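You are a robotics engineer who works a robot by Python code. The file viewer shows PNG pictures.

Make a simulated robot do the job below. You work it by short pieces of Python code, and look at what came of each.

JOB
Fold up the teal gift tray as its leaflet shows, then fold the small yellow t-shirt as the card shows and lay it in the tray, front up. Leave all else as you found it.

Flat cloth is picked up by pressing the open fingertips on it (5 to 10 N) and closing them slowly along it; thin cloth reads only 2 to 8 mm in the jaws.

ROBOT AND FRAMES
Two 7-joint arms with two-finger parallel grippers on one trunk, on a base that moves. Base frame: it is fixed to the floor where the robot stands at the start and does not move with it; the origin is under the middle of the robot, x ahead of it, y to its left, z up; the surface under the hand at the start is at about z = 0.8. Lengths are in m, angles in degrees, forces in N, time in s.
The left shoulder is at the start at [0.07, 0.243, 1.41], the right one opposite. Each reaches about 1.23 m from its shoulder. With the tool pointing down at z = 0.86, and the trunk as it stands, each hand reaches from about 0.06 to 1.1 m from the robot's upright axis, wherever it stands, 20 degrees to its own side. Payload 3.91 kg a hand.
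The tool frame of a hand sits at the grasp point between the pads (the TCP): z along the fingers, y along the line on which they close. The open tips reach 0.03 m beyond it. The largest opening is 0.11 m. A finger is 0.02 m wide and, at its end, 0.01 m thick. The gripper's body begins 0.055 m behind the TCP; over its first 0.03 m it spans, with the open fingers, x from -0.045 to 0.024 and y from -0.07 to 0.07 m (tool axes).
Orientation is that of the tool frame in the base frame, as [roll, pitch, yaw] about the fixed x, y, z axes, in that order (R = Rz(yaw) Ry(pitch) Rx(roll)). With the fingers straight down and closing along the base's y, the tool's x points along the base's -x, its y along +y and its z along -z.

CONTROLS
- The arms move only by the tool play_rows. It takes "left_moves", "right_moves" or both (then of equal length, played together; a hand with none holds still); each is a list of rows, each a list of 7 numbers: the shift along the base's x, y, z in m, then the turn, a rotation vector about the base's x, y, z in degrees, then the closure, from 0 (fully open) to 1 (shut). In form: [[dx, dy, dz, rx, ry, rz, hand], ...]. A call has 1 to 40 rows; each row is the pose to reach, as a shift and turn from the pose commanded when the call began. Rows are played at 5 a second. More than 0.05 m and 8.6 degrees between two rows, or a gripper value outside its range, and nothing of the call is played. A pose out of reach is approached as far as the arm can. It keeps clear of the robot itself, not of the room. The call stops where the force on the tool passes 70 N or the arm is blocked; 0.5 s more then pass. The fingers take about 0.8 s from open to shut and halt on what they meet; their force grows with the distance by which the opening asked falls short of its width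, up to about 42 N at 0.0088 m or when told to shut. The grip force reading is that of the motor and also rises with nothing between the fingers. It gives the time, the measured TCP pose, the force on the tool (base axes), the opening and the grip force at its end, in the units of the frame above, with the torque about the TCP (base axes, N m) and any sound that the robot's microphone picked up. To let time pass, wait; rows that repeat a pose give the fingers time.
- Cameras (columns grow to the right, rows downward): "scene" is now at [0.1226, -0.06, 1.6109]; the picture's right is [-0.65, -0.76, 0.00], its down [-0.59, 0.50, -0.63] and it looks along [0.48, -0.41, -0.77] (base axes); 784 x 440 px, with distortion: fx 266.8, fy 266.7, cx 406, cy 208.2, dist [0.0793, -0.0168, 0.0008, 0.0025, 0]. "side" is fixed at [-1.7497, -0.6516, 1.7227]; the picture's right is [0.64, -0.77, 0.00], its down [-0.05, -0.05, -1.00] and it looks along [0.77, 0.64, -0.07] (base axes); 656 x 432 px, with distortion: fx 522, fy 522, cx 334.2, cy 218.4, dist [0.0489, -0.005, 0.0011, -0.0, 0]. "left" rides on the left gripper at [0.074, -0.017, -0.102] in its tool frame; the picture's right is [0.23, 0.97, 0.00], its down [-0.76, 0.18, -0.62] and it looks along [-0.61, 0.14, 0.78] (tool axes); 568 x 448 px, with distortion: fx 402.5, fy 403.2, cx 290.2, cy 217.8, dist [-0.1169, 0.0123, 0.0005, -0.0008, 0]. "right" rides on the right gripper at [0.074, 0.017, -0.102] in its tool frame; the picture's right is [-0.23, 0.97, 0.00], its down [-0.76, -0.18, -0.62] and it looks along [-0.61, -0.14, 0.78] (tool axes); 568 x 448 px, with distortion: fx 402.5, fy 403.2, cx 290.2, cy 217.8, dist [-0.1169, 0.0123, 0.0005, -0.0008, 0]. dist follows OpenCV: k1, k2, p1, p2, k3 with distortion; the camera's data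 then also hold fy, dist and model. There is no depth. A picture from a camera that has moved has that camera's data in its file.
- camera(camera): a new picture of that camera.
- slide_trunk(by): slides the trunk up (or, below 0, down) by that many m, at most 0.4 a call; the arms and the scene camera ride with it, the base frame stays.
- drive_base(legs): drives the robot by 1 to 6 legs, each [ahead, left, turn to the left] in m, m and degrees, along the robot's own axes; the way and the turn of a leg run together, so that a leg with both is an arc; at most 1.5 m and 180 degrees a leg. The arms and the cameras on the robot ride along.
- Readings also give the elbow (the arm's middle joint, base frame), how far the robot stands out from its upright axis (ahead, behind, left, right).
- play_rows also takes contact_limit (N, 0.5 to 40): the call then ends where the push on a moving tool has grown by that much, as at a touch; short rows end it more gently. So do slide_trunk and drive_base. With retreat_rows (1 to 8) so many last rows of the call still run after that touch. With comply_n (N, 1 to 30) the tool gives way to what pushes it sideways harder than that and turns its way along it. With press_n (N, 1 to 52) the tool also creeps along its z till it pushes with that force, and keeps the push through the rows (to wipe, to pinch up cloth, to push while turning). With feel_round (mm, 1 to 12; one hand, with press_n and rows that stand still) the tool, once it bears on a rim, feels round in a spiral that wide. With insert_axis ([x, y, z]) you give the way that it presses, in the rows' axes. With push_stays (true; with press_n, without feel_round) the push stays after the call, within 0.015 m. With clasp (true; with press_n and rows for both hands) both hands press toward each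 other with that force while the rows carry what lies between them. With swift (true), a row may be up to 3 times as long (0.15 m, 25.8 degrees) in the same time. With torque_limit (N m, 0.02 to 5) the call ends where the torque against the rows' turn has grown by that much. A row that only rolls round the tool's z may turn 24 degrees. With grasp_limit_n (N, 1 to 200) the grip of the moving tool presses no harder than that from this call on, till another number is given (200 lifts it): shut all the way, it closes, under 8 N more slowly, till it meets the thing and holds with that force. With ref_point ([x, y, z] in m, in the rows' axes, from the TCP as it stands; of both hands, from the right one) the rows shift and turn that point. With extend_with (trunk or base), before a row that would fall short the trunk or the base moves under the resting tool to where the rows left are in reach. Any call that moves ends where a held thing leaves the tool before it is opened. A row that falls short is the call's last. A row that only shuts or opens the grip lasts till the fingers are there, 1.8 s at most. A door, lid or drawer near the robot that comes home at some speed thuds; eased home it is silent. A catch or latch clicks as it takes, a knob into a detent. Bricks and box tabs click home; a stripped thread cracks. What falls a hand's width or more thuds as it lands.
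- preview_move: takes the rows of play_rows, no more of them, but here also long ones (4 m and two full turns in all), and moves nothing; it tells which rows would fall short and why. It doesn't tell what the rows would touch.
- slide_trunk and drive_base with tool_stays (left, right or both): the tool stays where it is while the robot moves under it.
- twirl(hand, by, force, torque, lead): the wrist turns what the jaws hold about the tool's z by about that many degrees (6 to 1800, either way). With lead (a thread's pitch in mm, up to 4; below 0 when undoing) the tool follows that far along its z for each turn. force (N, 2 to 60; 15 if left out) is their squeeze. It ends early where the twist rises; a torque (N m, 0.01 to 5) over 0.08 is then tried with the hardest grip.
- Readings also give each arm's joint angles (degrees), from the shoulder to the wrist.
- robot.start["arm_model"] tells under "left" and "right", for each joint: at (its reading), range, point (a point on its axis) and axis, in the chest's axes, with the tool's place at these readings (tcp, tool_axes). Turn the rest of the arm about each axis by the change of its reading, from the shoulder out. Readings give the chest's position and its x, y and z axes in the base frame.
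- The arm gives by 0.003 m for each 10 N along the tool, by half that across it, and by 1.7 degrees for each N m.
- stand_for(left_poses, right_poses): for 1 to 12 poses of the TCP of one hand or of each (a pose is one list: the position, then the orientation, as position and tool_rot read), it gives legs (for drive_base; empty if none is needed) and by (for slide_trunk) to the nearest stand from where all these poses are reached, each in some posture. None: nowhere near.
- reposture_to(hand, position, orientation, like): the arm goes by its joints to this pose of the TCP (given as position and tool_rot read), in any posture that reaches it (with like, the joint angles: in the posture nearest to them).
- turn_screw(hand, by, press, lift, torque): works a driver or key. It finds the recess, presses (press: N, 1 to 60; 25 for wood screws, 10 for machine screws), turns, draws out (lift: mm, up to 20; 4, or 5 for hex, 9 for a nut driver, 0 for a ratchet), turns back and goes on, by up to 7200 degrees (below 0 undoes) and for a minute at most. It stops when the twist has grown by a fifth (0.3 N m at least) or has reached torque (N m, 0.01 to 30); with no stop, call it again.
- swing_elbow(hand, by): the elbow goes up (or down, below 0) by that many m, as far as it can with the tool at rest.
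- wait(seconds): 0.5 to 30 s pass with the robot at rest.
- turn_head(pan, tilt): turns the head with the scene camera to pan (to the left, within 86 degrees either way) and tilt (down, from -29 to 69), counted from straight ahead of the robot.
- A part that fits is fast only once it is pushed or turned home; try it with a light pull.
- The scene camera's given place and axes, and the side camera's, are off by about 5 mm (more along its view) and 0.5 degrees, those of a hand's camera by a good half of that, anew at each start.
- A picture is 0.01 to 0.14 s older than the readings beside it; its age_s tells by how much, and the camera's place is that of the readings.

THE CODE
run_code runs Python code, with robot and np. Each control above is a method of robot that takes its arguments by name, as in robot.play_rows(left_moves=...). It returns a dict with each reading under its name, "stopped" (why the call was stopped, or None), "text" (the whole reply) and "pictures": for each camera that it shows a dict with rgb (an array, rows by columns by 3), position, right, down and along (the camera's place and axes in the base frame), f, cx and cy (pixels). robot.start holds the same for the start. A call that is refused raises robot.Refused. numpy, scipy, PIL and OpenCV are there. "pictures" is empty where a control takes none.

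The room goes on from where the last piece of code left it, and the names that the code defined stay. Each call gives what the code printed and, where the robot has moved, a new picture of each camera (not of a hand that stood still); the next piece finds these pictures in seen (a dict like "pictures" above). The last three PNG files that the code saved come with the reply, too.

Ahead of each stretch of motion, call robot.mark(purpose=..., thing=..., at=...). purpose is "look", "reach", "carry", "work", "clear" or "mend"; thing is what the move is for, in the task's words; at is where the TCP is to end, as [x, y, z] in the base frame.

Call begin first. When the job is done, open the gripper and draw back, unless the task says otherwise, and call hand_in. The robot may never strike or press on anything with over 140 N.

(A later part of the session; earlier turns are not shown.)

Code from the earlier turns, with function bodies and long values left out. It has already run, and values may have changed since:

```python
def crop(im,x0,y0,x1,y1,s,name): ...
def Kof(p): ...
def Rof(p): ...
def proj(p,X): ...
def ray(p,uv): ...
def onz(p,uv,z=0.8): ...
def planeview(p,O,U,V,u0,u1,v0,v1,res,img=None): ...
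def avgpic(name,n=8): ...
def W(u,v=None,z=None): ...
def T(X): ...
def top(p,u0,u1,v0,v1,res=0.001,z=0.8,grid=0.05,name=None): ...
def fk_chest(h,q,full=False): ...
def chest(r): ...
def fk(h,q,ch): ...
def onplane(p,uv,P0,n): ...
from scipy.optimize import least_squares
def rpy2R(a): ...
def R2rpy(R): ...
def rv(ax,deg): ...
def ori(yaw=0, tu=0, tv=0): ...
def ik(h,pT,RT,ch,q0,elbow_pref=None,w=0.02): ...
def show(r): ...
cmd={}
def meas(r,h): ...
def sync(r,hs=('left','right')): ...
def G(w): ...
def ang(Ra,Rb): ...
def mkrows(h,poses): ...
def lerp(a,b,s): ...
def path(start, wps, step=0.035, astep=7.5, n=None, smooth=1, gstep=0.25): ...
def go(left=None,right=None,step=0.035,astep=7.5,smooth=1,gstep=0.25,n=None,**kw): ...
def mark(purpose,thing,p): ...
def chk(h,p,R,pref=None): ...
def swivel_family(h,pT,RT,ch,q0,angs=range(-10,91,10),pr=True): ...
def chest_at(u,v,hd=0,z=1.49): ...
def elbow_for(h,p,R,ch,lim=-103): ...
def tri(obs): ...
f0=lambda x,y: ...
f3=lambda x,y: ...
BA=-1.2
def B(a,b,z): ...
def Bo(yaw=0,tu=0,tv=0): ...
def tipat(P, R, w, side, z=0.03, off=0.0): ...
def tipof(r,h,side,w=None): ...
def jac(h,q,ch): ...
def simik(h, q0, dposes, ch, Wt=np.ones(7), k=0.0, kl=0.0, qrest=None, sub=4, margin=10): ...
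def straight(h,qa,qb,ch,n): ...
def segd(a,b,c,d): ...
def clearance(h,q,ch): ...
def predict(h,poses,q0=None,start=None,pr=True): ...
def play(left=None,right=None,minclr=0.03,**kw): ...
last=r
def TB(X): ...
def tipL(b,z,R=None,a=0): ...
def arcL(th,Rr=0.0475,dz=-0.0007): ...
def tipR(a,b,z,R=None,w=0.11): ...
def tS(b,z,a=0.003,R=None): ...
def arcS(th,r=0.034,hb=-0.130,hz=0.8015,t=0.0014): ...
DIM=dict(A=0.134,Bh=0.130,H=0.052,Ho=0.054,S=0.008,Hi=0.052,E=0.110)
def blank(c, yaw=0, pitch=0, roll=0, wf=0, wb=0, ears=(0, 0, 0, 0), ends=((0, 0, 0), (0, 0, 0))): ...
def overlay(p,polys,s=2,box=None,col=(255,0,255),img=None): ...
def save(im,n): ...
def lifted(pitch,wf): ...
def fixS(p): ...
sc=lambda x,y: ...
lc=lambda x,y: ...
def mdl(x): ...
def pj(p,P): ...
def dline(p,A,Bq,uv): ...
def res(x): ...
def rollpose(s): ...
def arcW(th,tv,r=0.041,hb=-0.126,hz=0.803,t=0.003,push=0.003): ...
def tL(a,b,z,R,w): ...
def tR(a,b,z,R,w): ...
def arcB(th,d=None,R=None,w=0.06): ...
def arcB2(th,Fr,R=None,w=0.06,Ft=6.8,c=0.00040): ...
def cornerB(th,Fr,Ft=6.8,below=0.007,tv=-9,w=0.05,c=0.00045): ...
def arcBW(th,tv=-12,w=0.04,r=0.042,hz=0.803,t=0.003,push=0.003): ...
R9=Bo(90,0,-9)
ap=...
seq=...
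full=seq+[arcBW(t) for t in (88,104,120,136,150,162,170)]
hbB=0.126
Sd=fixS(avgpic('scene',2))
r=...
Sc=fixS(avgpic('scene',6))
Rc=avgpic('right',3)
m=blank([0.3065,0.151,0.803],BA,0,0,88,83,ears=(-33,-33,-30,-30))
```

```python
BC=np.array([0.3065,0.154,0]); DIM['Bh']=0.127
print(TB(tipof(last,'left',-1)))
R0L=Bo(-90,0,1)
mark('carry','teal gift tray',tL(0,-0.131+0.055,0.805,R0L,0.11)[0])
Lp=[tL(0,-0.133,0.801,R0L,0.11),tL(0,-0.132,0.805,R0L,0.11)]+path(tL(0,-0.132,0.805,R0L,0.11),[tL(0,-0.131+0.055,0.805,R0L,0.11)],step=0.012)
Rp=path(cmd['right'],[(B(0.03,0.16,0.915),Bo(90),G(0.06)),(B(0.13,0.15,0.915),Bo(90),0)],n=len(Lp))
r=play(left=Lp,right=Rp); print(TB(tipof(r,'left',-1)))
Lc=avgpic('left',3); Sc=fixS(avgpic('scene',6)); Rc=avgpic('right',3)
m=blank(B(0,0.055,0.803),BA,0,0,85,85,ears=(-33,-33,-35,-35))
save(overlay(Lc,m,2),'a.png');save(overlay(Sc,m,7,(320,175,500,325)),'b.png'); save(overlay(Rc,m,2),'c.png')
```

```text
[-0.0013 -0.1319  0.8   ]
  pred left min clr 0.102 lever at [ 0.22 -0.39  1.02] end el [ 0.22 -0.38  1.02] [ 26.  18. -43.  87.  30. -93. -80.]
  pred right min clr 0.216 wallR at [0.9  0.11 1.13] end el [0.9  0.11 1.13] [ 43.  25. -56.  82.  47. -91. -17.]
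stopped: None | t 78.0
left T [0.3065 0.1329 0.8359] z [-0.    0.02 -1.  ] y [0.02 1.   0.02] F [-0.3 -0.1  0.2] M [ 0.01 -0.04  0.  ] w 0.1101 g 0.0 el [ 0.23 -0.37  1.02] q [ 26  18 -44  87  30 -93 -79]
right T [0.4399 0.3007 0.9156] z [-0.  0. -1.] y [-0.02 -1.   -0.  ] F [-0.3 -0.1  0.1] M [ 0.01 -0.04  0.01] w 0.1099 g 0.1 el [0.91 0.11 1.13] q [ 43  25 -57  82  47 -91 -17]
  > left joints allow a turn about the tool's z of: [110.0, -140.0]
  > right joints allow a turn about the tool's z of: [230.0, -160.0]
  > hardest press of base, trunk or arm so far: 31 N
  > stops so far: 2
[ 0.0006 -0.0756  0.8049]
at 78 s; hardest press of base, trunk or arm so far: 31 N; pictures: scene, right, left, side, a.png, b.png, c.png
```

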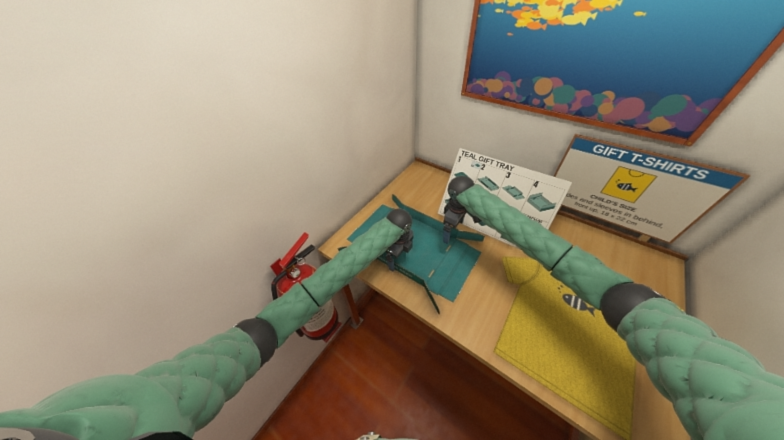

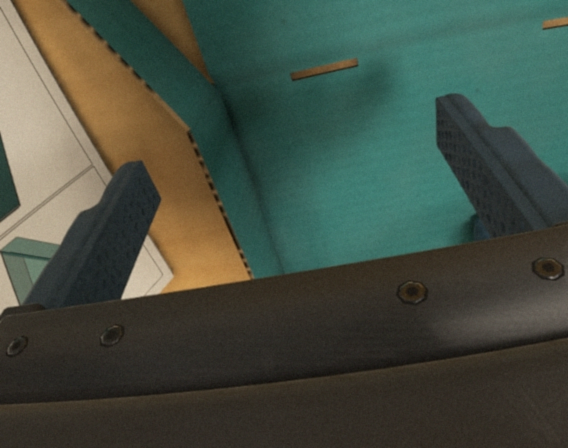

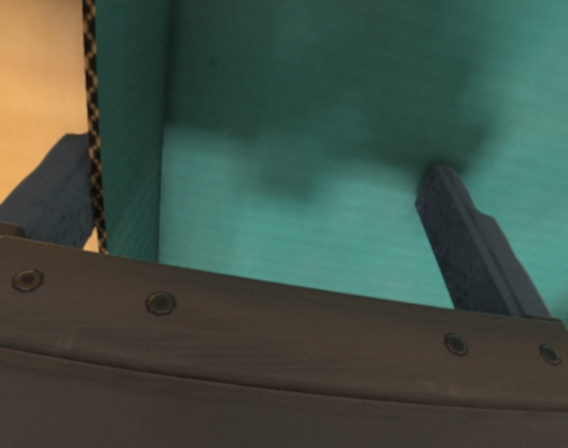

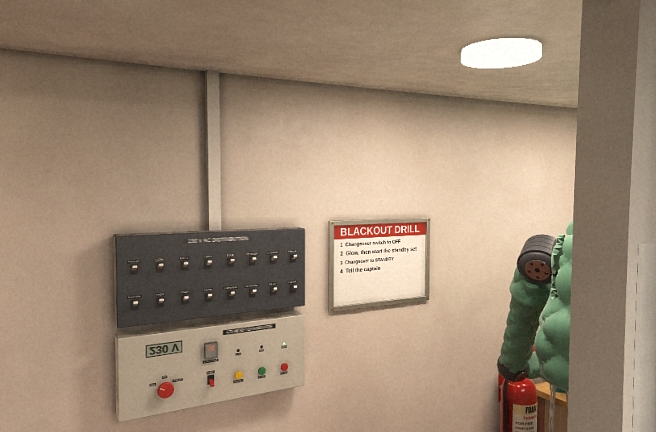

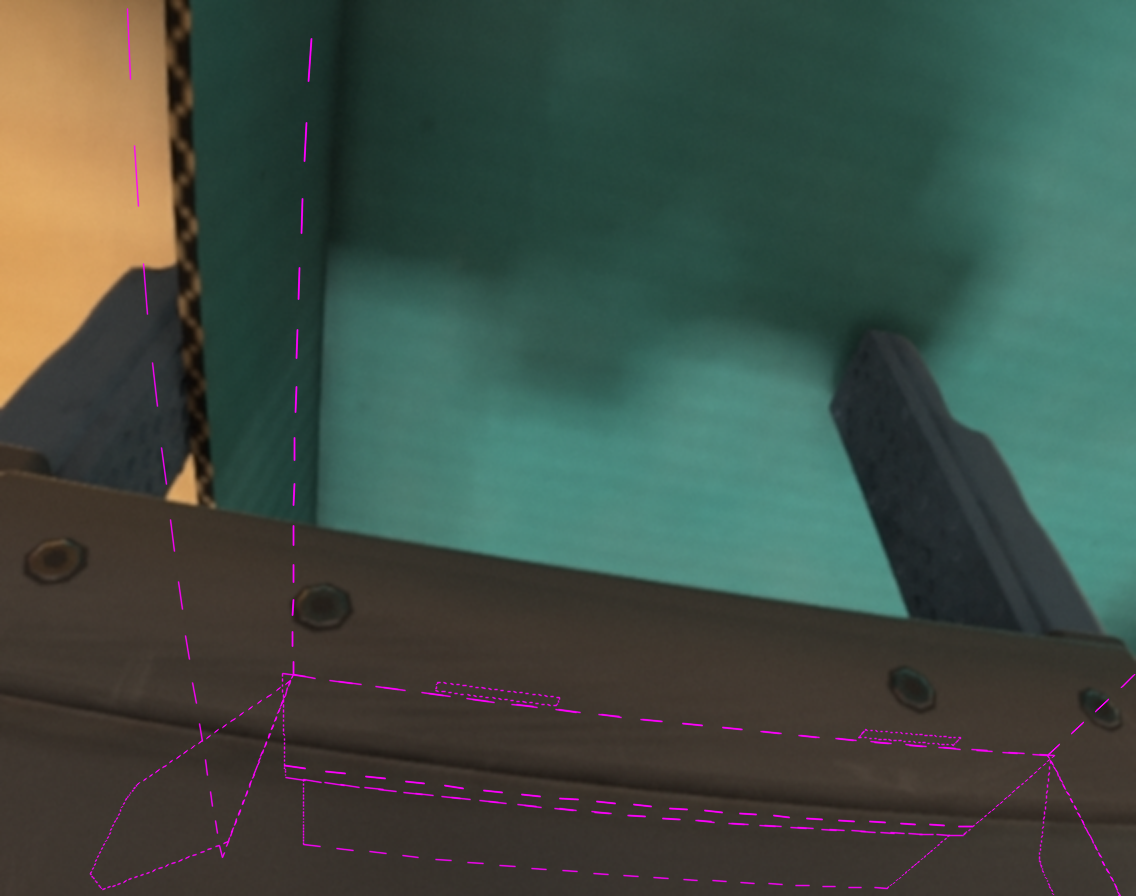

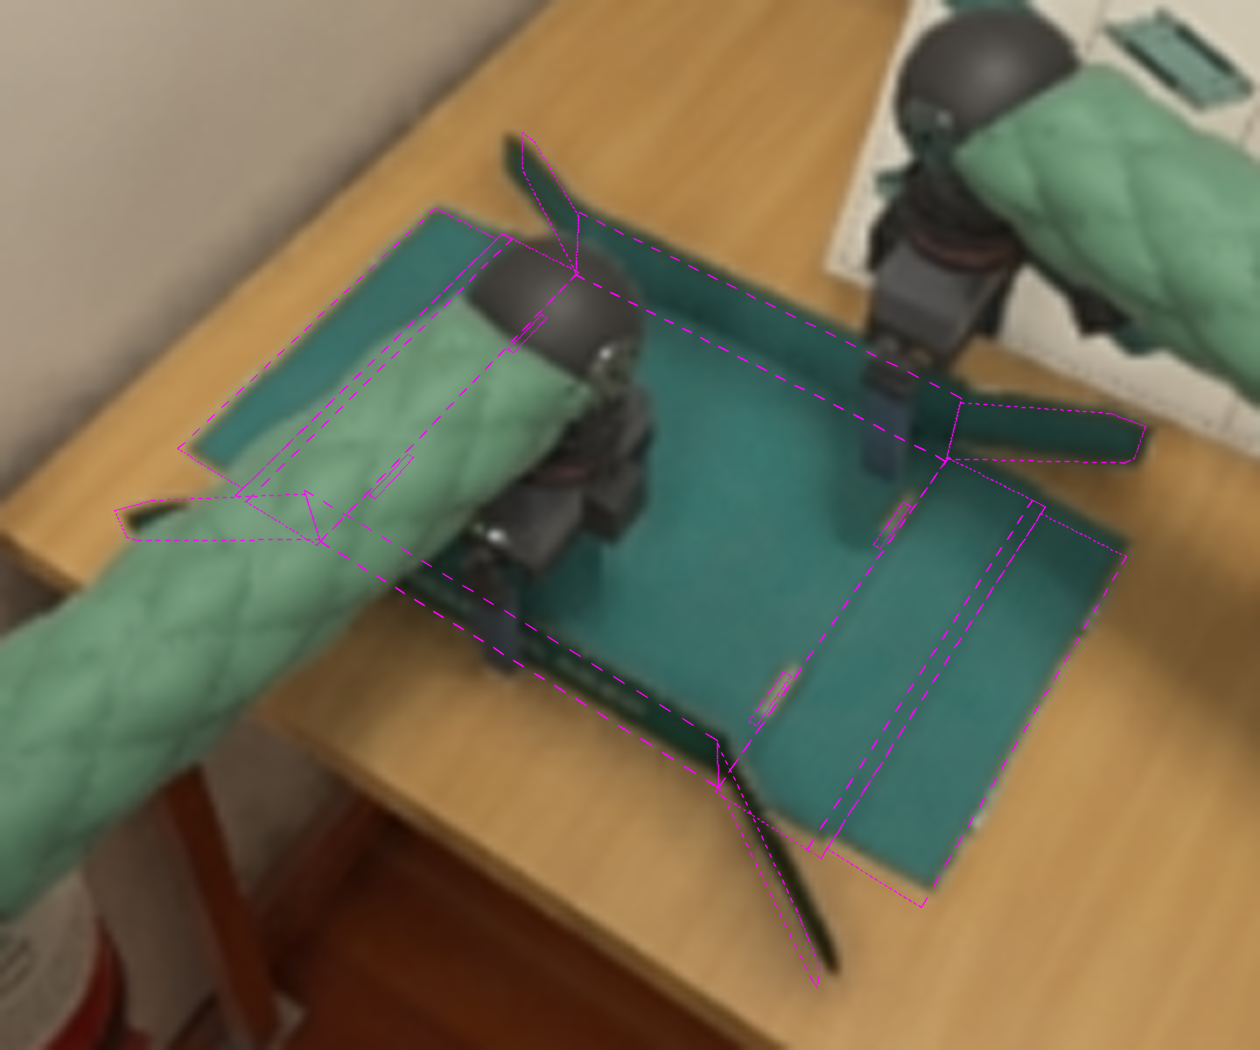

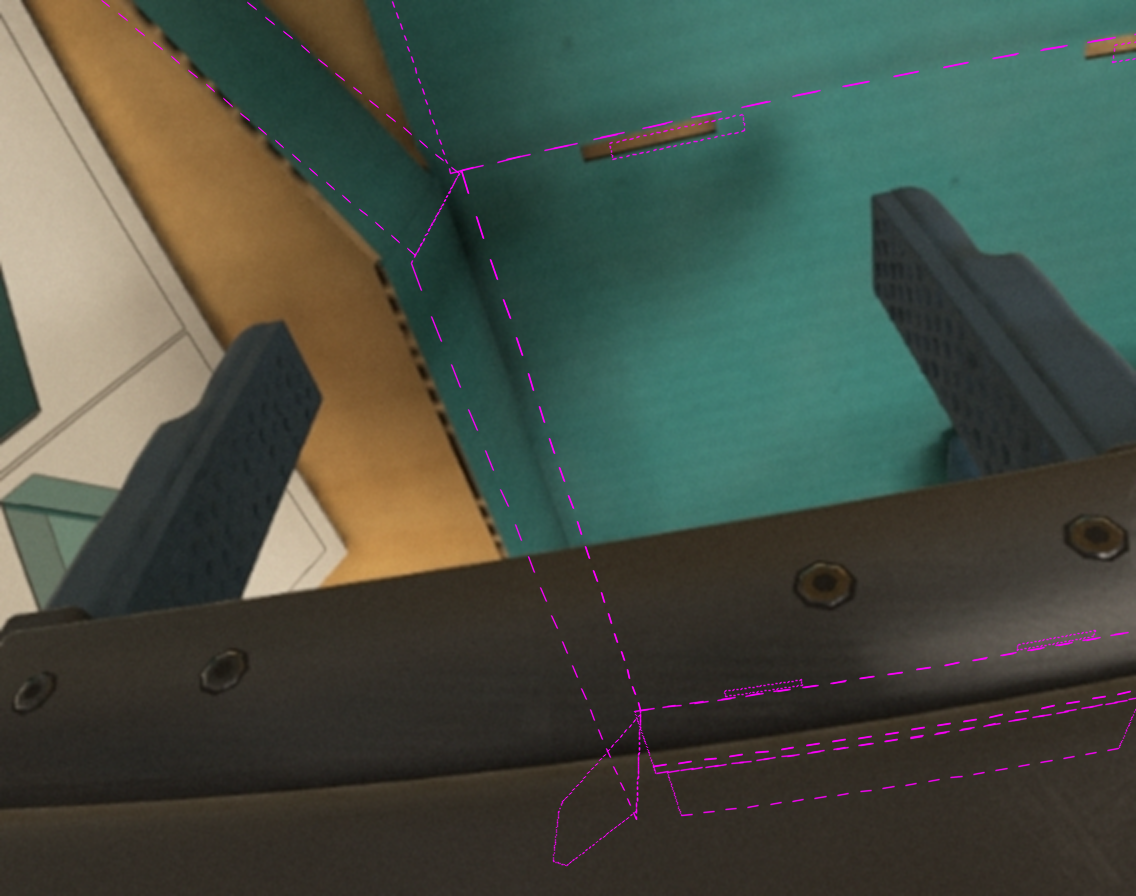

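```python
def build(P):
    return blank([P['u'],P['v'],0.803],P['yaw'],0,0,P['wf'],P['wb'],(P['eFL'],P['eFR'],P['eBL'],P['eBR']),((P['l1'],P['l2'],P['l3']),(P['r1'],P['r2'],P['r3'])))
ST=dict(u=0.308,v=0.214,yaw=-0.8,wf=85,wb=85,eFL=-33,eFR=-33,eBL=-35,eBR=-35,l1=0,l2=0,l3=0,r1=0,r2=0,r3=0)
def sline(p,A,Bq,uv):
    q=pj(p,np.linspace(A,Bq,300)); d=np.linalg.norm(q-np.array(uv),axis=1); i=int(np.clip(np.argmin(d),1,298))
    t=q[i+1]-q[i-1]; t/=np.linalg.norm(t)+1e-9; e=np.array(uv)-q[i]; return t[0]*e[1]-t[1]*e[0]
def fit(keys,obs,upd=True):
    # obs: (pic,poly,idx,uv,kind) kind 'p': mean of idx points; 'l': line through the two idx points
    def res(x):
        P=dict(ST); P.update(zip(keys,x)); m=build(P); e=[]
        for p,k,ix,uv,kind in obs:
            if kind=='p': e+=list(pj(p,m[k][list(ix)].mean(0))[0]-np.array(uv))
            else: e.append(sline(p,m[k][ix[0]],m[k][ix[1]],uv))
        return np.array(e)
    x0=np.array([ST[k] for k in keys],float)
    sc_=np.array([0.001 if k in('u','v') else 0.5 for k in keys])
    s=least_squares(lambda y:res(x0+(y-10)*sc_),np.full(len(keys),10.0),diff_step=1e-3)
    x=x0+(s.x-10)*sc_
    print({k:round(float(v),4) for k,v in zip(keys,x)},res(x).round(1))
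    if upd: ST.update(zip(keys,map(float,x))); setB()
def setB():
    global BC,BA
    BC=np.array([ST['u'],ST['v'],0]); BA=ST['yaw']
def z2(x,y,s=2,x0=0,y0=0): return (x0+(x+0.5)/s-0.5,y0+(y+0.5)/s-0.5)
obs=[(Rc,'slot11',(1,2),z2(583,153),'p'),(Rc,'slot11',(0,3),z2(717,124),'p'),(Rc,'slot1-1',(0,3),z2(1087,50),'p'),
(Lc,'wallF',(0,1),z2(345,10),'l'),(Lc,'wallF',(0,1),z2(318,520),'l'),(Lc,'wallF',(2,3),z2(190,0),'l'),(Lc,'wallF',(2,3),z2(215,505),'l'),
(Rc,'wallB',(0,1),z2(470,270),'l'),(Rc,'wallB',(0,1),z2(565,530),'l'),(Rc,'wallB',(2,3),z2(385,262),'l'),(Rc,'wallB',(2,3),z2(510,555),'l'),(Rc,'earBR',(4,5),z2(140,0),'l')]
fit(['u','v','yaw','wf','wb','eBR'],obs)
```

```text
{'u': 0.3095, 'v': 0.2145, 'yaw': -0.5658, 'wf': 86.2737, 'wb': 86.5962, 'eBR': -25.386} [ 0.9  0.6 -0.1 -0.2  1.  -0.5  0.3  1.   0.2 -0.3 -0.1 -0.  -0.4  0.5  0. ]
at 78 s; hardest press of base, trunk or arm so far: 31 N; pictures: none, as the robot has not moved
```

```python
def earpose(h,sa,sb,e,r=0.06,z=0.838,tilt=15,w=None,Ob=None,dz=0):
    x=np.radians(e); d=np.array([sa*np.cos(x),-sb*np.sin(x)]); n=np.array([sa*np.sin(x),sb*np.cos(x)])
    hh=0.01*abs(n[0])+0.005*abs(n[1])
    c=np.array([sa*0.135,sb*0.1305])+r*d+(0.0015+hh)*n
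    pad=c[1]+sb*0.005
    if w is None:
        if Ob is None: Ob=np.interp(e,[100,135],[0.143,0.1325])
        w=max(Ob-sb*pad,np.interp(e,[-40,0,45,70,110],[0.02,0.025,0.06,0.07,0.0]))
    R=Bo(-90,-tilt,0) if h=='left' else Bo(90,tilt,0)
    P=B(c[0],pad+sb*w/2,z+dz)
    return (P-0.02*R[:,2],R,G(w))
for e in (-48,0,45,70,90,110,135,150,163): q=earpose('left',-1,-1,e); print(e,TB(q[0]+0.02*q[1][:,2]).round(4),round((1-q[2])*0.11,4))
e0=earpose('left',-1,-1,-48)
pL=cmd['left'][0]
Lw=[(pL+[0,-0.003,0.065],Bo(-90),G(0.09)),(e0[0]+[0.03,0.01,0.055],e0[1],e0[2]),(e0[0]+[0,0,0.04],e0[1],e0[2]),e0]
hR=(B(0.075,0,0.8328-0.0047),Bo(90),0)
Rw=[(B(0.12,0.06,0.915),Bo(90),0),(B(0.075,0,0.89),Bo(90),0),(B(0.075,0,0.836),Bo(90),0)]
Lp=path(cmd['left'],Lw,step=0.028,smooth=0.6); Rp=[cmd['right']]*3+path(cmd['right'],Rw,n=len(Lp)-3,smooth=0.6)+[lerp(Rw[-1],hR,0.6),hR]
mark('reach','teal gift tray',e0[0])
play(left=Lp+[earpose('left',-1,-1,e) for e in range(-40,165,20)],right=Rp,preview=True)
```

```text
-48 [-0.166  -0.1983  0.838 ] 0.02
0 [-0.195  -0.1545  0.838 ] 0.025
45 [-0.186  -0.1316  0.838 ] 0.06
70 [-0.1674 -0.1184  0.838 ] 0.07
90 [-0.1465 -0.1093  0.838 ] 0.0675
110 [-0.1263 -0.1074  0.838 ] 0.0652
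135 [-0.1011 -0.1085  0.838 ] 0.048
150 [-0.0885 -0.1143  0.838 ] 0.0364
163 [-0.0803 -0.1208  0.838 ] 0.0233
  pred left min clr 0.018 lever at [ 0.13 -0.45  1.07] end el [ 0.18 -0.4   1.04] [ 27.  24. -47.  92.  21. -97. -77.]
!! too near left 0.018100486255179377
  pred right min clr 0.214 wallR at [0.91 0.11 1.13] end el [0.86 0.07 1.09] [ 39.  19. -61.  79.  42. -86. -12.]
every row is in reach
at 78 s; hardest press of base, trunk or arm so far: 31 N; pictures: scene, side
```

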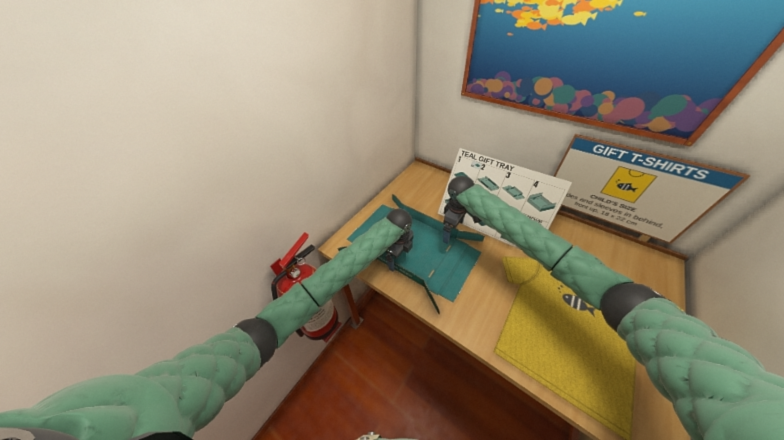

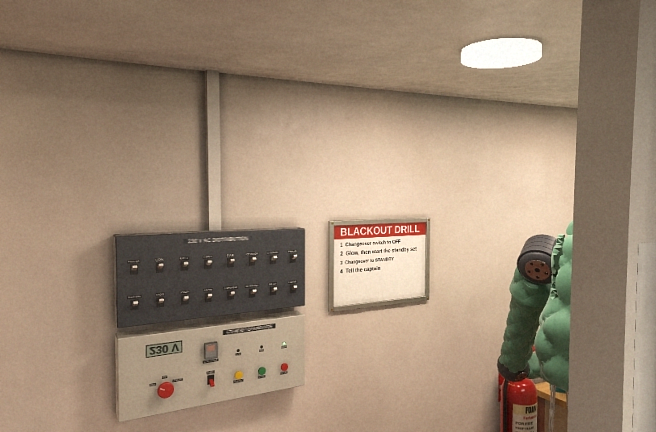

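```python
fam=swivel_family('left',*cmd['left'][:2],chest(last),last['left_joint angles'],range(0,50,10))
full=Lp+[earpose('left',-1,-1,e) for e in range(-40,165,20)]
for s,q,el in fam: predict('left',full,q0=q)
```

```text
0 [  15.   -4.  -14.   85.    0. -100. -105.] [ 0.43 -0.35  0.97]
10 [ 17.   3. -21.  85.   9. -99. -98.] [ 0.37 -0.36  0.97]
20 [ 20.   9. -29.  85.  17. -98. -91.] [ 0.32 -0.37  0.99]
30 [ 24.  14. -38.  85.  25. -95. -84.] [ 0.26 -0.37  1.01]
40 [ 28.  19. -47.  85.  32. -92. -78.] [ 0.21 -0.36  1.03]
  pred left min clr 0.048 lever at [ 0.33 -0.43  0.97] end el [ 0.38 -0.39  0.96] [  14.    3.  -17.   90.   -9. -100. -105.]
  pred left min clr 0.036 lever at [ 0.25 -0.43  0.99] end el [ 0.31 -0.4   0.98] [  17.   10.  -26.   90.    1. -100.  -95.]
  pred left min clr 0.027 lever at [ 0.21 -0.44  1.01] end el [ 0.26 -0.4   1.  ] [  20.   16.  -33.   90.    9. -100.  -89.]
  pred left min clr 0.021 lever at [ 0.16 -0.44  1.04] end el [ 0.21 -0.4   1.02] [ 24.  20. -41.  90.  15. -98. -83.]
  pred left min clr 0.016 lever at [ 0.12 -0.43  1.08] end el [ 0.17 -0.39  1.05] [ 29.  25. -50.  90.  23. -96. -76.]
at 78 s; hardest press of base, trunk or arm so far: 31 N; pictures: none, as the robot has not moved
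```

```python
def eFL(e,**k): return earpose('left',-1,-1,e,tilt=np.interp(e,[45,140],[26,3]),**k)
e0=eFL(-48)
Lw=[(pL+[0,-0.003,0.065],Bo(-90,-5),G(0.09)),(e0[0]+[0.03,0.01,0.055],e0[1],e0[2]),(e0[0]+[0,0,0.04],e0[1],e0[2]),e0]
mark('reach','teal gift tray',e0[0])
r=robot.swing_elbow(hand='left',by=-0.04); last=r; sync(r,['left']); print(T(r['left_elbow']))
Lp=path(cmd['left'],Lw,step=0.028,smooth=0.6); Rp=[cmd['right']]*3+path(cmd['right'],Rw,n=len(Lp)-3,smooth=0.6)+[lerp(Rw[-1],hR,0.6),hR]
c,_=predict('left',Lp+[eFL(e) for e in range(-40,165,20)])
if c>0.04:
    r=play(left=Lp,right=Rp)
    Lc=avgpic('left',3); Sc=fixS(avgpic('scene',6)); m=build(ST)
    save(overlay(Lc,m,2),'a.png');save(overlay(Sc,m,7,(320,175,500,325)),'b.png')
```

```text
[ 0.3198 -0.3773  0.985 ]
  pred left min clr 0.051 lever at [ 0.2  -0.45  1.02] end el [ 0.26 -0.41  0.99] [  19.   16.  -27.   90.   20. -100.  -92.]
  pred left min clr 0.071 lever at [ 0.2  -0.49  1.01] end el [ 0.2  -0.49  1.01] [ 15.  26. -33.  98.   4. -97. -89.]
  pred right min clr 0.213 wallR at [0.91 0.11 1.13] end el [0.86 0.07 1.09] [ 39.  19. -61.  79.  42. -86. -12.]
stopped: None | t 82.6
left T [0.1503 0.0182 0.8563] z [-0.44  0.   -0.9 ] y [ 0.01  1.   -0.  ] F [-0.1  0.8  0.2] M [-0.1  -0.05  0.04] w 0.0198 g 0.0 el [ 0.21 -0.49  1.01] q [ 15  25 -33  98   3 -97 -89]
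right T [0.3835 0.2126 0.8328] z [-0.  0. -1.] y [-0.01 -1.   -0.  ] F [ 2.  -1.8 11.5] M [-0.07 -0.13  0.02] w 0.1099 g 0.0 el [0.87 0.07 1.09] q [ 39  19 -61  78  42 -86 -12]
  > left joints allow a turn about the tool's z of: [140.0, -130.0]
  > right joints allow a turn about the tool's z of: [210.0, -170.0]
  > hardest press of base, trunk or arm so far: 31 N
  > stops so far: 2
at 83 s; hardest press of base, trunk or arm so far: 31 N; pictures: scene, right, left, side, a.png, b.png
```

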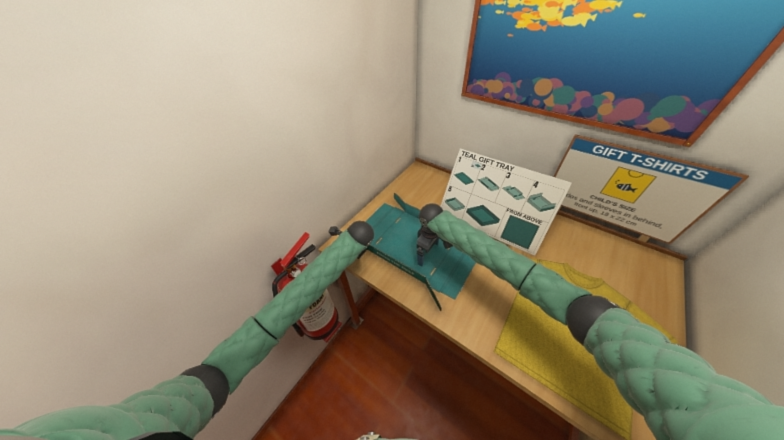

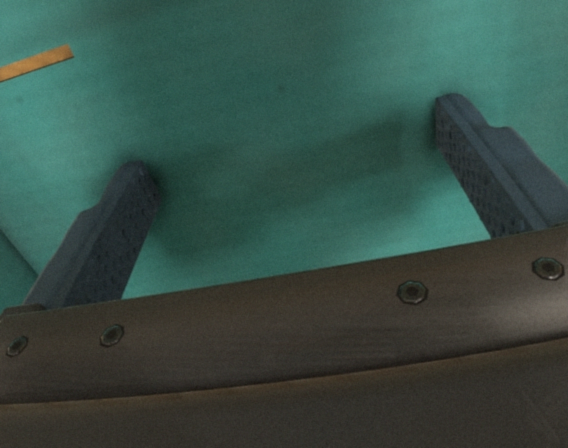

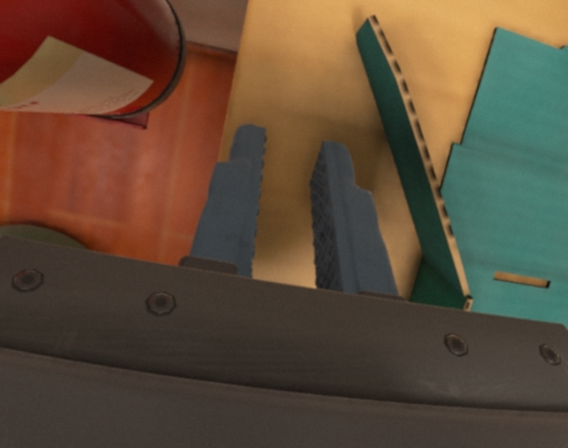

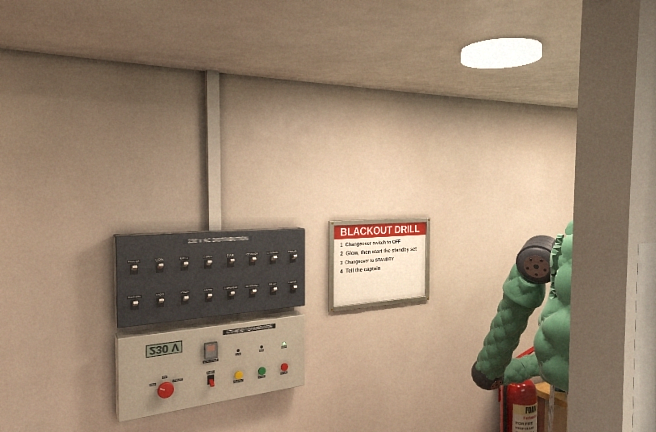

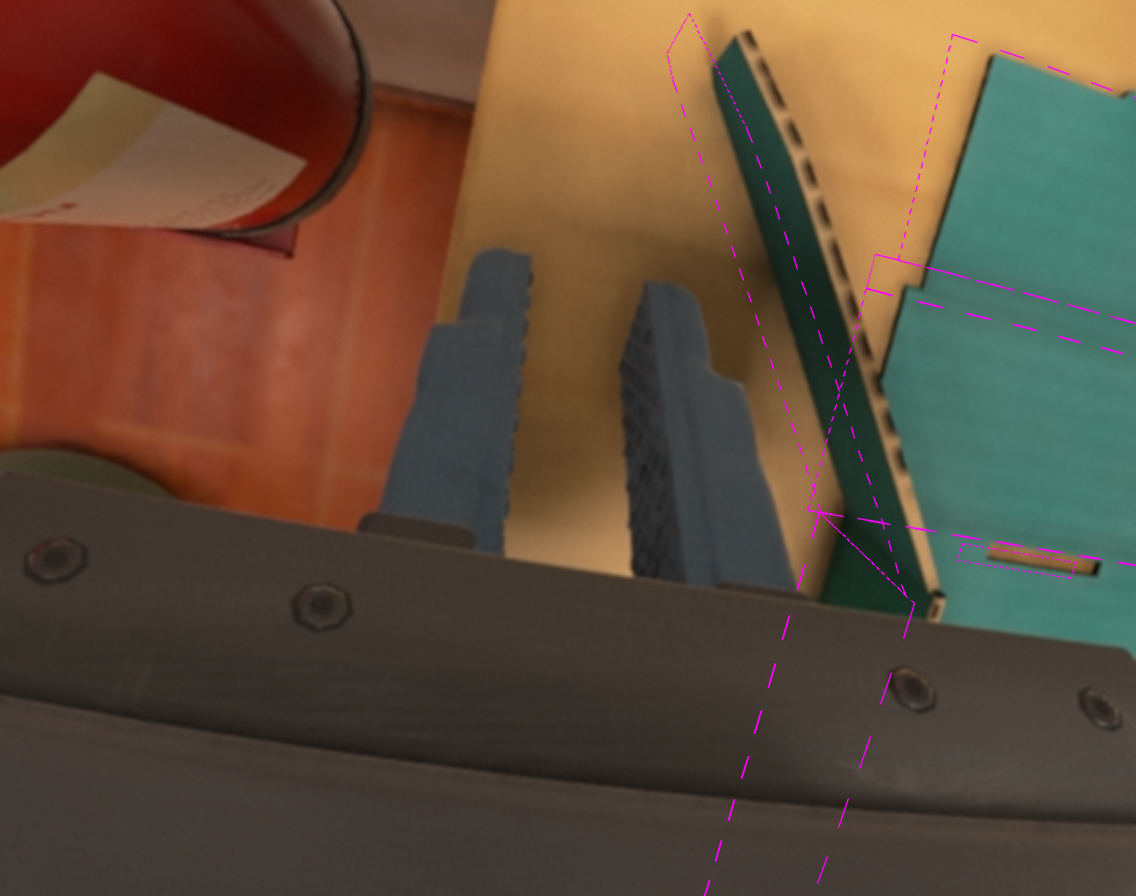

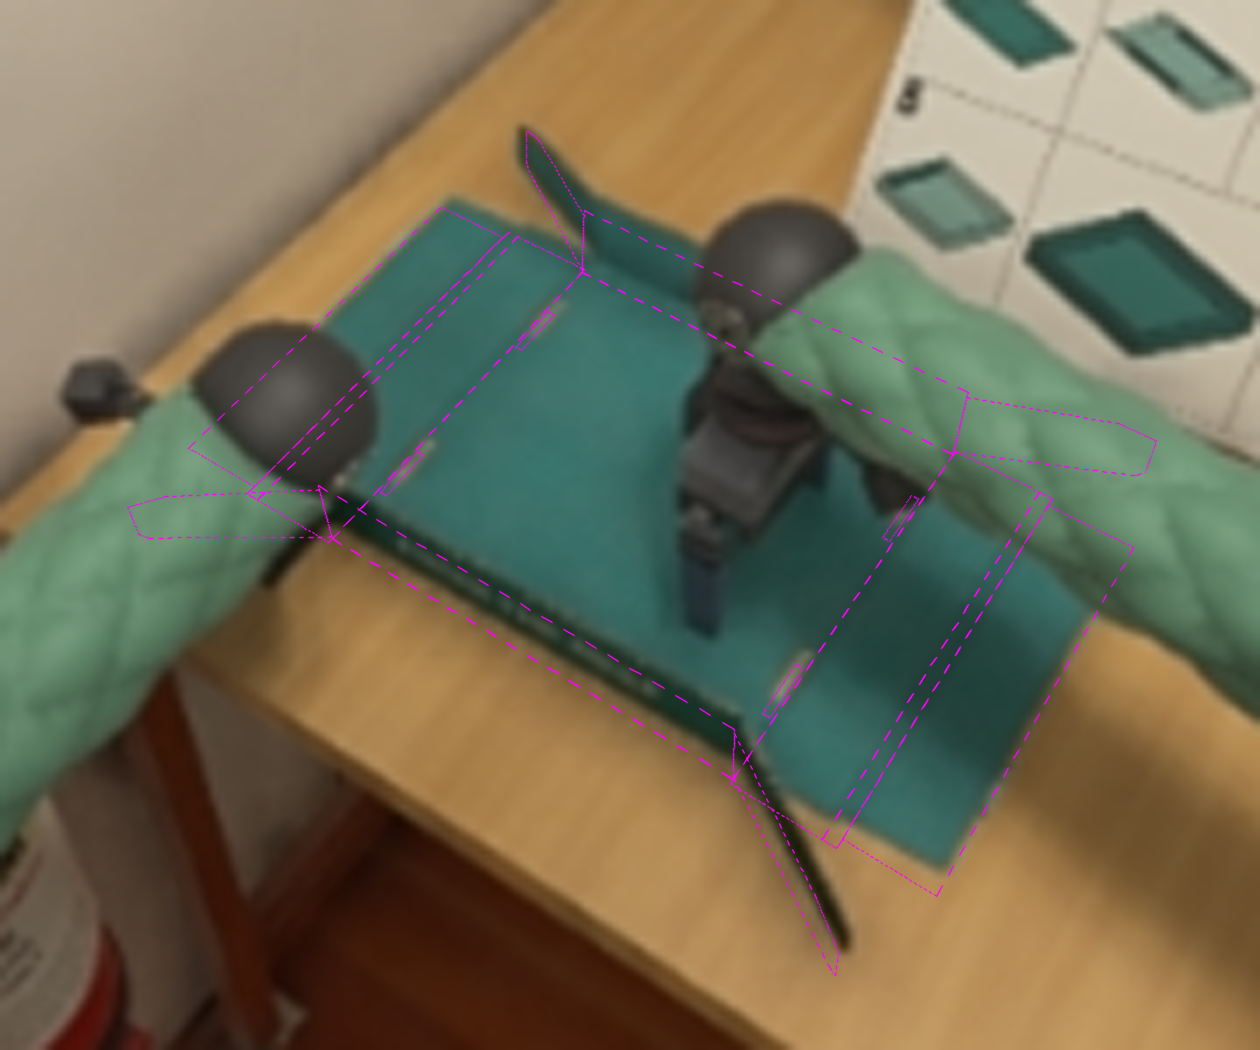

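```python
Rc=avgpic('right',2)
obs=[(Lc,'slot-1-1',(1,2),z2(990,550),'p'),(Lc,'slot-1-1',(0,3),z2(1095,566),'p'),(Rc,'slot11',(0,3),(72,50),'p'),(Lc,'earFL',(5,),z2(938,595),'p'),(Lc,'earFL',(3,),z2(745,32),'p')]
fit(['u','v','yaw','wf','eFL'],obs)
print(TB(T(onz(Lc,[z2(992,56),z2(922,288),z2(905,286),z2(880,385)],0.803))))
mark('work','teal gift tray',eFL(163)[0])
es=[-30,-10,10,30,48,64,80,96,112,126,140,152,163,163]
r=play(left=[eFL(e) for e in es])
Lc=avgpic('left',3); Sc=fixS(avgpic('scene',4)); ST['eFL']=163; m=build(ST)
save(overlay(Lc,m,2),'a.png');save(overlay(Sc,m,7,(320,175,500,325)),'b.png')
```

```text
{'u': 0.3093, 'v': 0.2237, 'yaw': -0.5615, 'wf': 84.203, 'eFL': -31.7452} [-0.2  2.9  2.4  3.7 -0.4  0.6  0.5  1.5 -1.7 -4.9]
Traceback (most recent call last):
  File "code55", line 5, in <module>
    print(TB(T(onz(Lc,[z2(992,56),z2(922,288),z2(905,286),z2(880,385)],0.803))))
          ~~^^^^^^^^^^^^^^^^^^^^^^^^^^^^^^^^^^^^^^^^^^^^^^^^^^^^^^^^^^^^^^^^^^^
  File "code24", line 2, in TB
    def TB(X): return rv([0,0,1],-BA)@(np.array(X)-BC)
                      ~~~~~~~~~~~~~~~^^~~~~~~~~~~~~~~~
ValueError: matmul: Input operand 1 has a mismatch in its core dimension 0, with gufunc signature (n?,k),(k,m?)->(n?,m?) (size 4 is different from 3)
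at 83 s; hardest press of base, trunk or arm so far: 31 N; pictures: none, as the robot has not moved
```

```python
def TB(X): return (np.array(X)-BC)@rv([0,0,1],BA)
print(TB(T(onz(Lc,[z2(992,56),z2(922,288),z2(905,286),z2(880,385)],0.803))))
mark('work','teal gift tray',eFL(163)[0])
es=[-30,-10,10,30,48,64,80,96,112,126,140,152,163,163]
r=play(left=[eFL(e) for e in es])
Lc=avgpic('left',3); Sc=fixS(avgpic('scene',4)); ST['eFL']=163; m=build(ST)
save(overlay(Lc,m,2),'a.png');save(overlay(Sc,m,7,(320,175,500,325)),'b.png')
```

```text
[[-0.2458 -0.1222  0.803 ]
 [-0.1909 -0.1254  0.803 ]
 [-0.1904 -0.1297  0.803 ]
 [-0.1667 -0.1294  0.803 ]]
  pred left min clr 0.052 lever at [ 0.21 -0.43  1.02] end el [ 0.27 -0.4   0.99] [  20.   14.  -27.   89.   18. -100.  -93.]
stopped: None | t 86.6
left T [0.2289 0.103  0.8576] z [-0.05  0.01 -1.  ] y [0.01 1.   0.01] F [-0.1  0.6  0.3] M [-0.04 -0.05  0.01] w 0.0229 g 0.2 el [ 0.27 -0.4   1.  ] q [  20   14  -27   89   18 -100  -93]
right T [0.3838 0.2133 0.8328] z [-0.  0. -1.] y [-0.02 -1.   -0.  ] F [ 1.  -0.1 10.9] M [-0.03 -0.13  0.  ] w 0.1099 g 0.1 el [0.87 0.07 1.09] q [ 39  19 -61  79  42 -86 -12]
  > left joints allow a turn about the tool's z of: [100.0, -100.0]
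  > hardest press of base, trunk or arm so far: 31 N
  > stops so far: 2
at 87 s; hardest press of base, trunk or arm so far: 31 N; pictures: scene, left, side, a.png, b.png
```

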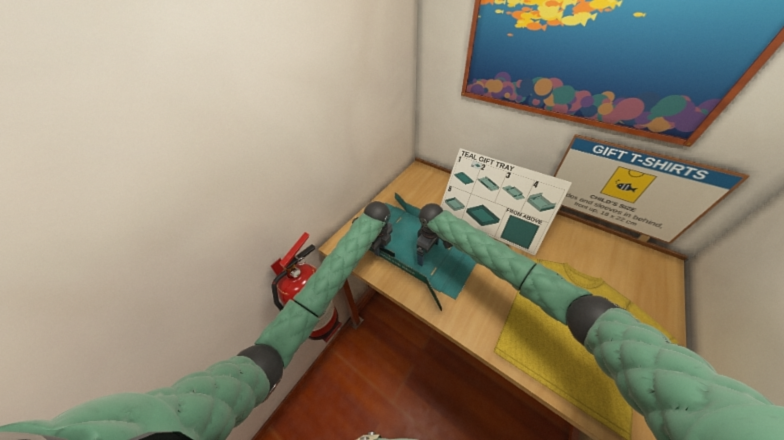

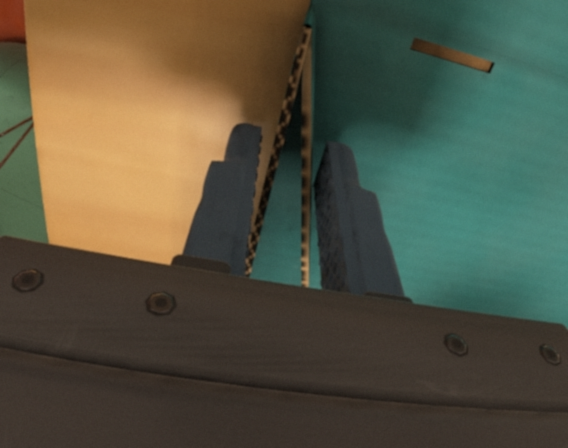

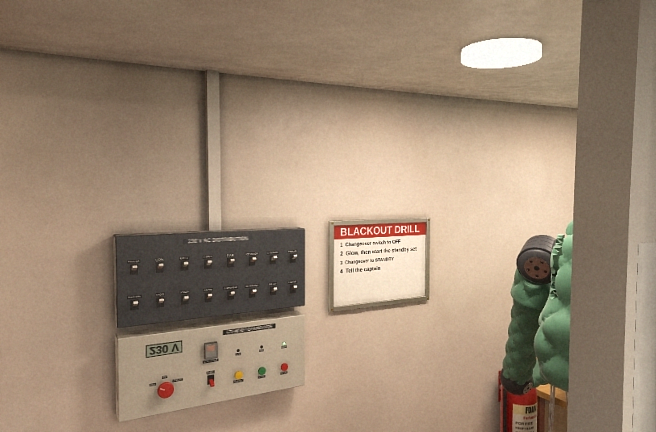

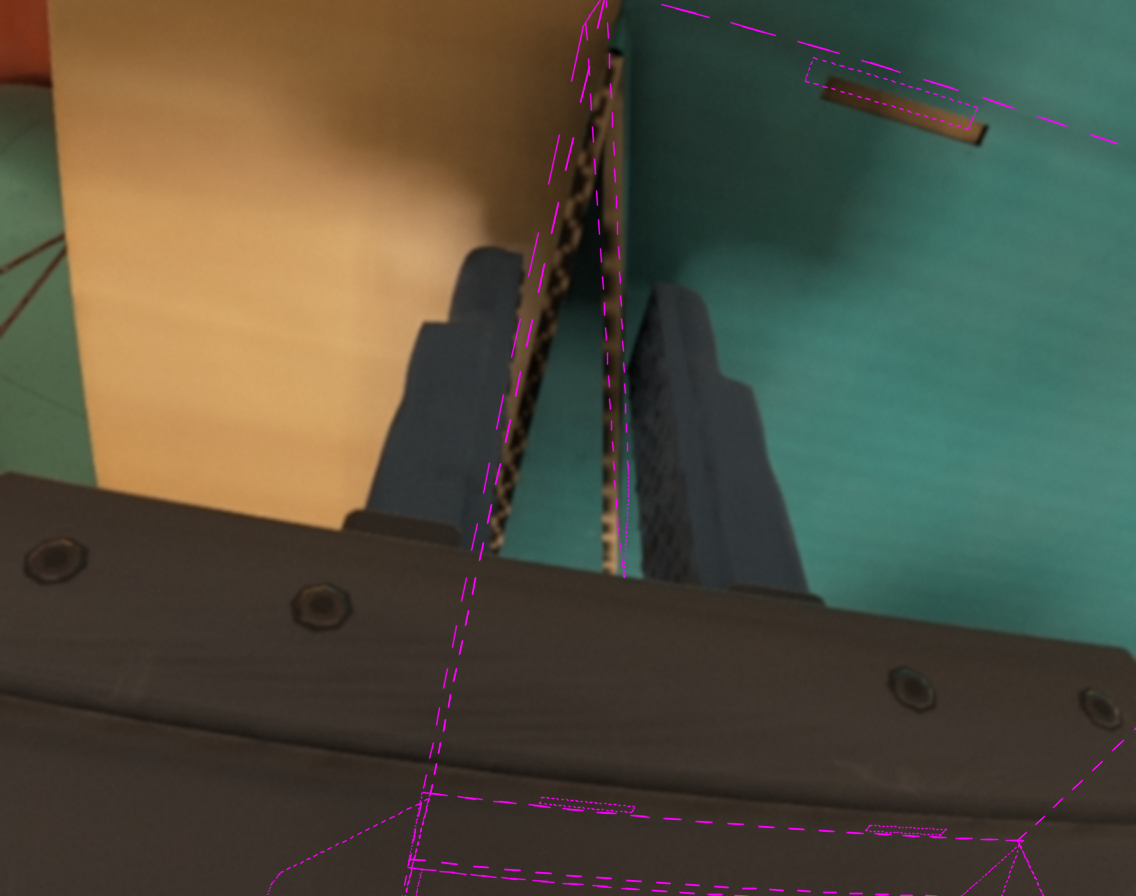

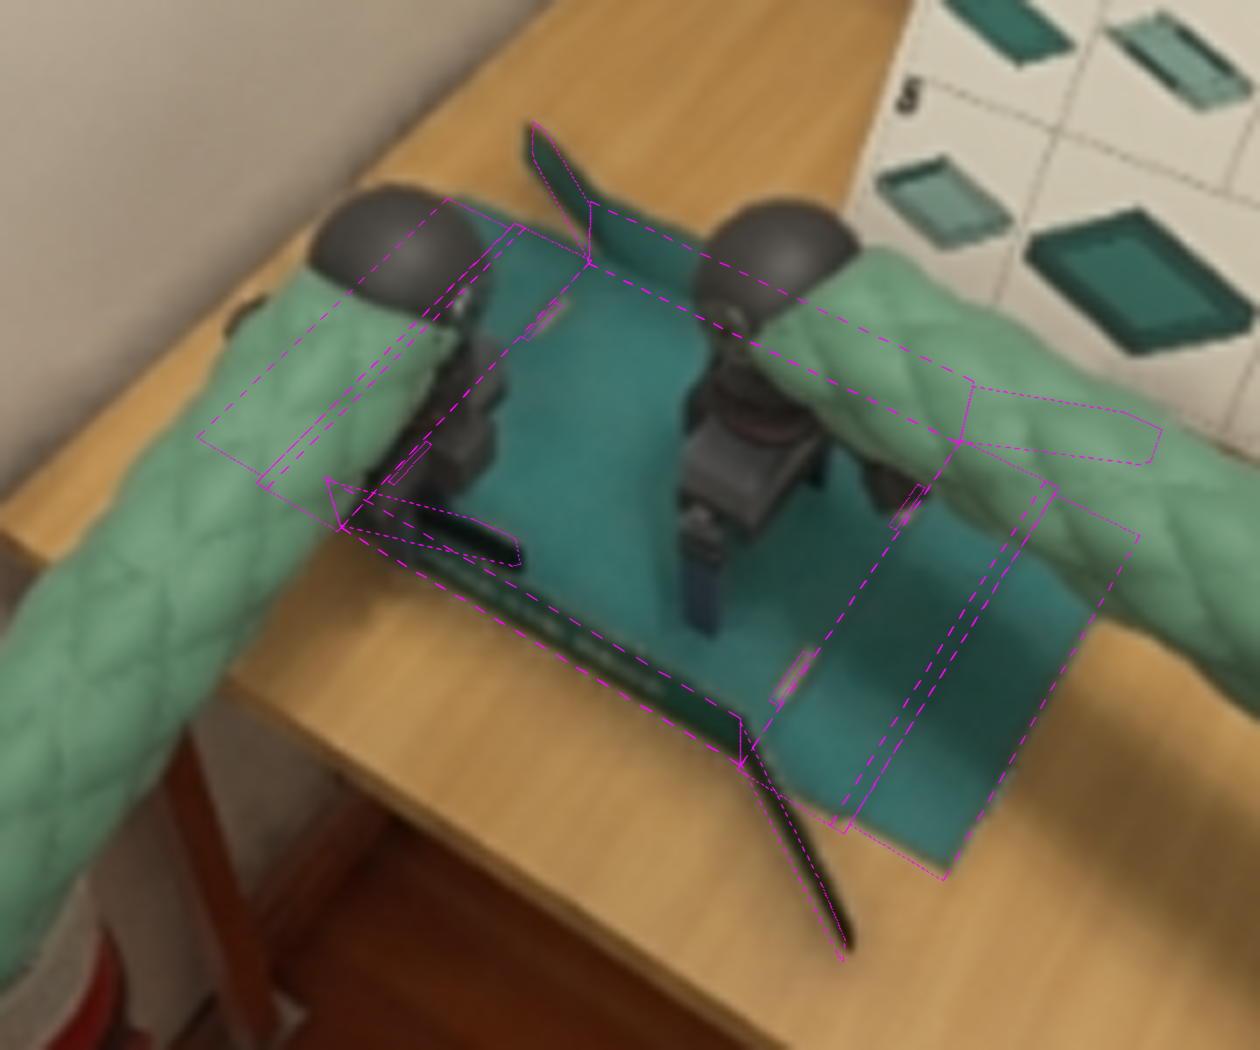

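```python
def eL(e,**k): return earpose('left',-1,-1,e,tilt=np.interp(e,[60,140],[12,3]),**k)
seq=[eL(146),eL(126),eL(106),eL(88),eL(72,dz=0.010),eL(66,dz=0.04)]
mark('clear','teal gift tray',seq[-1][0])
r=play(left=seq)
Lc=avgpic('left',3); Sc=fixS(avgpic('scene',4)); ST.update(eFL=85,u=0.3115,v=0.2255,wf=86); setB(); m=build(ST)
save(overlay(Lc,m,2),'a.png');save(overlay(Sc,m,7,(320,175,500,325)),'b.png')
```

```text
pred left min clr 0.048 lever at [ 0.23 -0.4   1.01] end el [ 0.22 -0.4   1.02] [  23.   19.  -27.   89.   16. -100.  -96.]
stopped: None | t 88.3
left T [0.1405 0.1055 0.8975] z [-0.19  0.   -0.98] y [ 0.01  1.   -0.  ] F [-0.   0.3  0.2] M [-0.04 -0.01  0.01] w 0.0694 g 0.1 el [ 0.22 -0.4   1.02] q [  24   19  -27   89   16 -101  -96]
right T [0.3837 0.2133 0.8328] z [-0.  0. -1.] y [-0.02 -1.   -0.  ] F [ 1.9 -0.2 10.9] M [-0.05 -0.15 -0.01] w 0.1099 g 0.1 el [0.87 0.07 1.09] q [ 39  19 -61  79  42 -86 -12]
  > left joints allow a turn about the tool's z of: [100.0, -130.0]
  > hardest press of base, trunk or arm so far: 31 N
  > stops so far: 2
at 88 s; hardest press of base, trunk or arm so far: 31 N; pictures: scene, left, side, a.png, b.png
```

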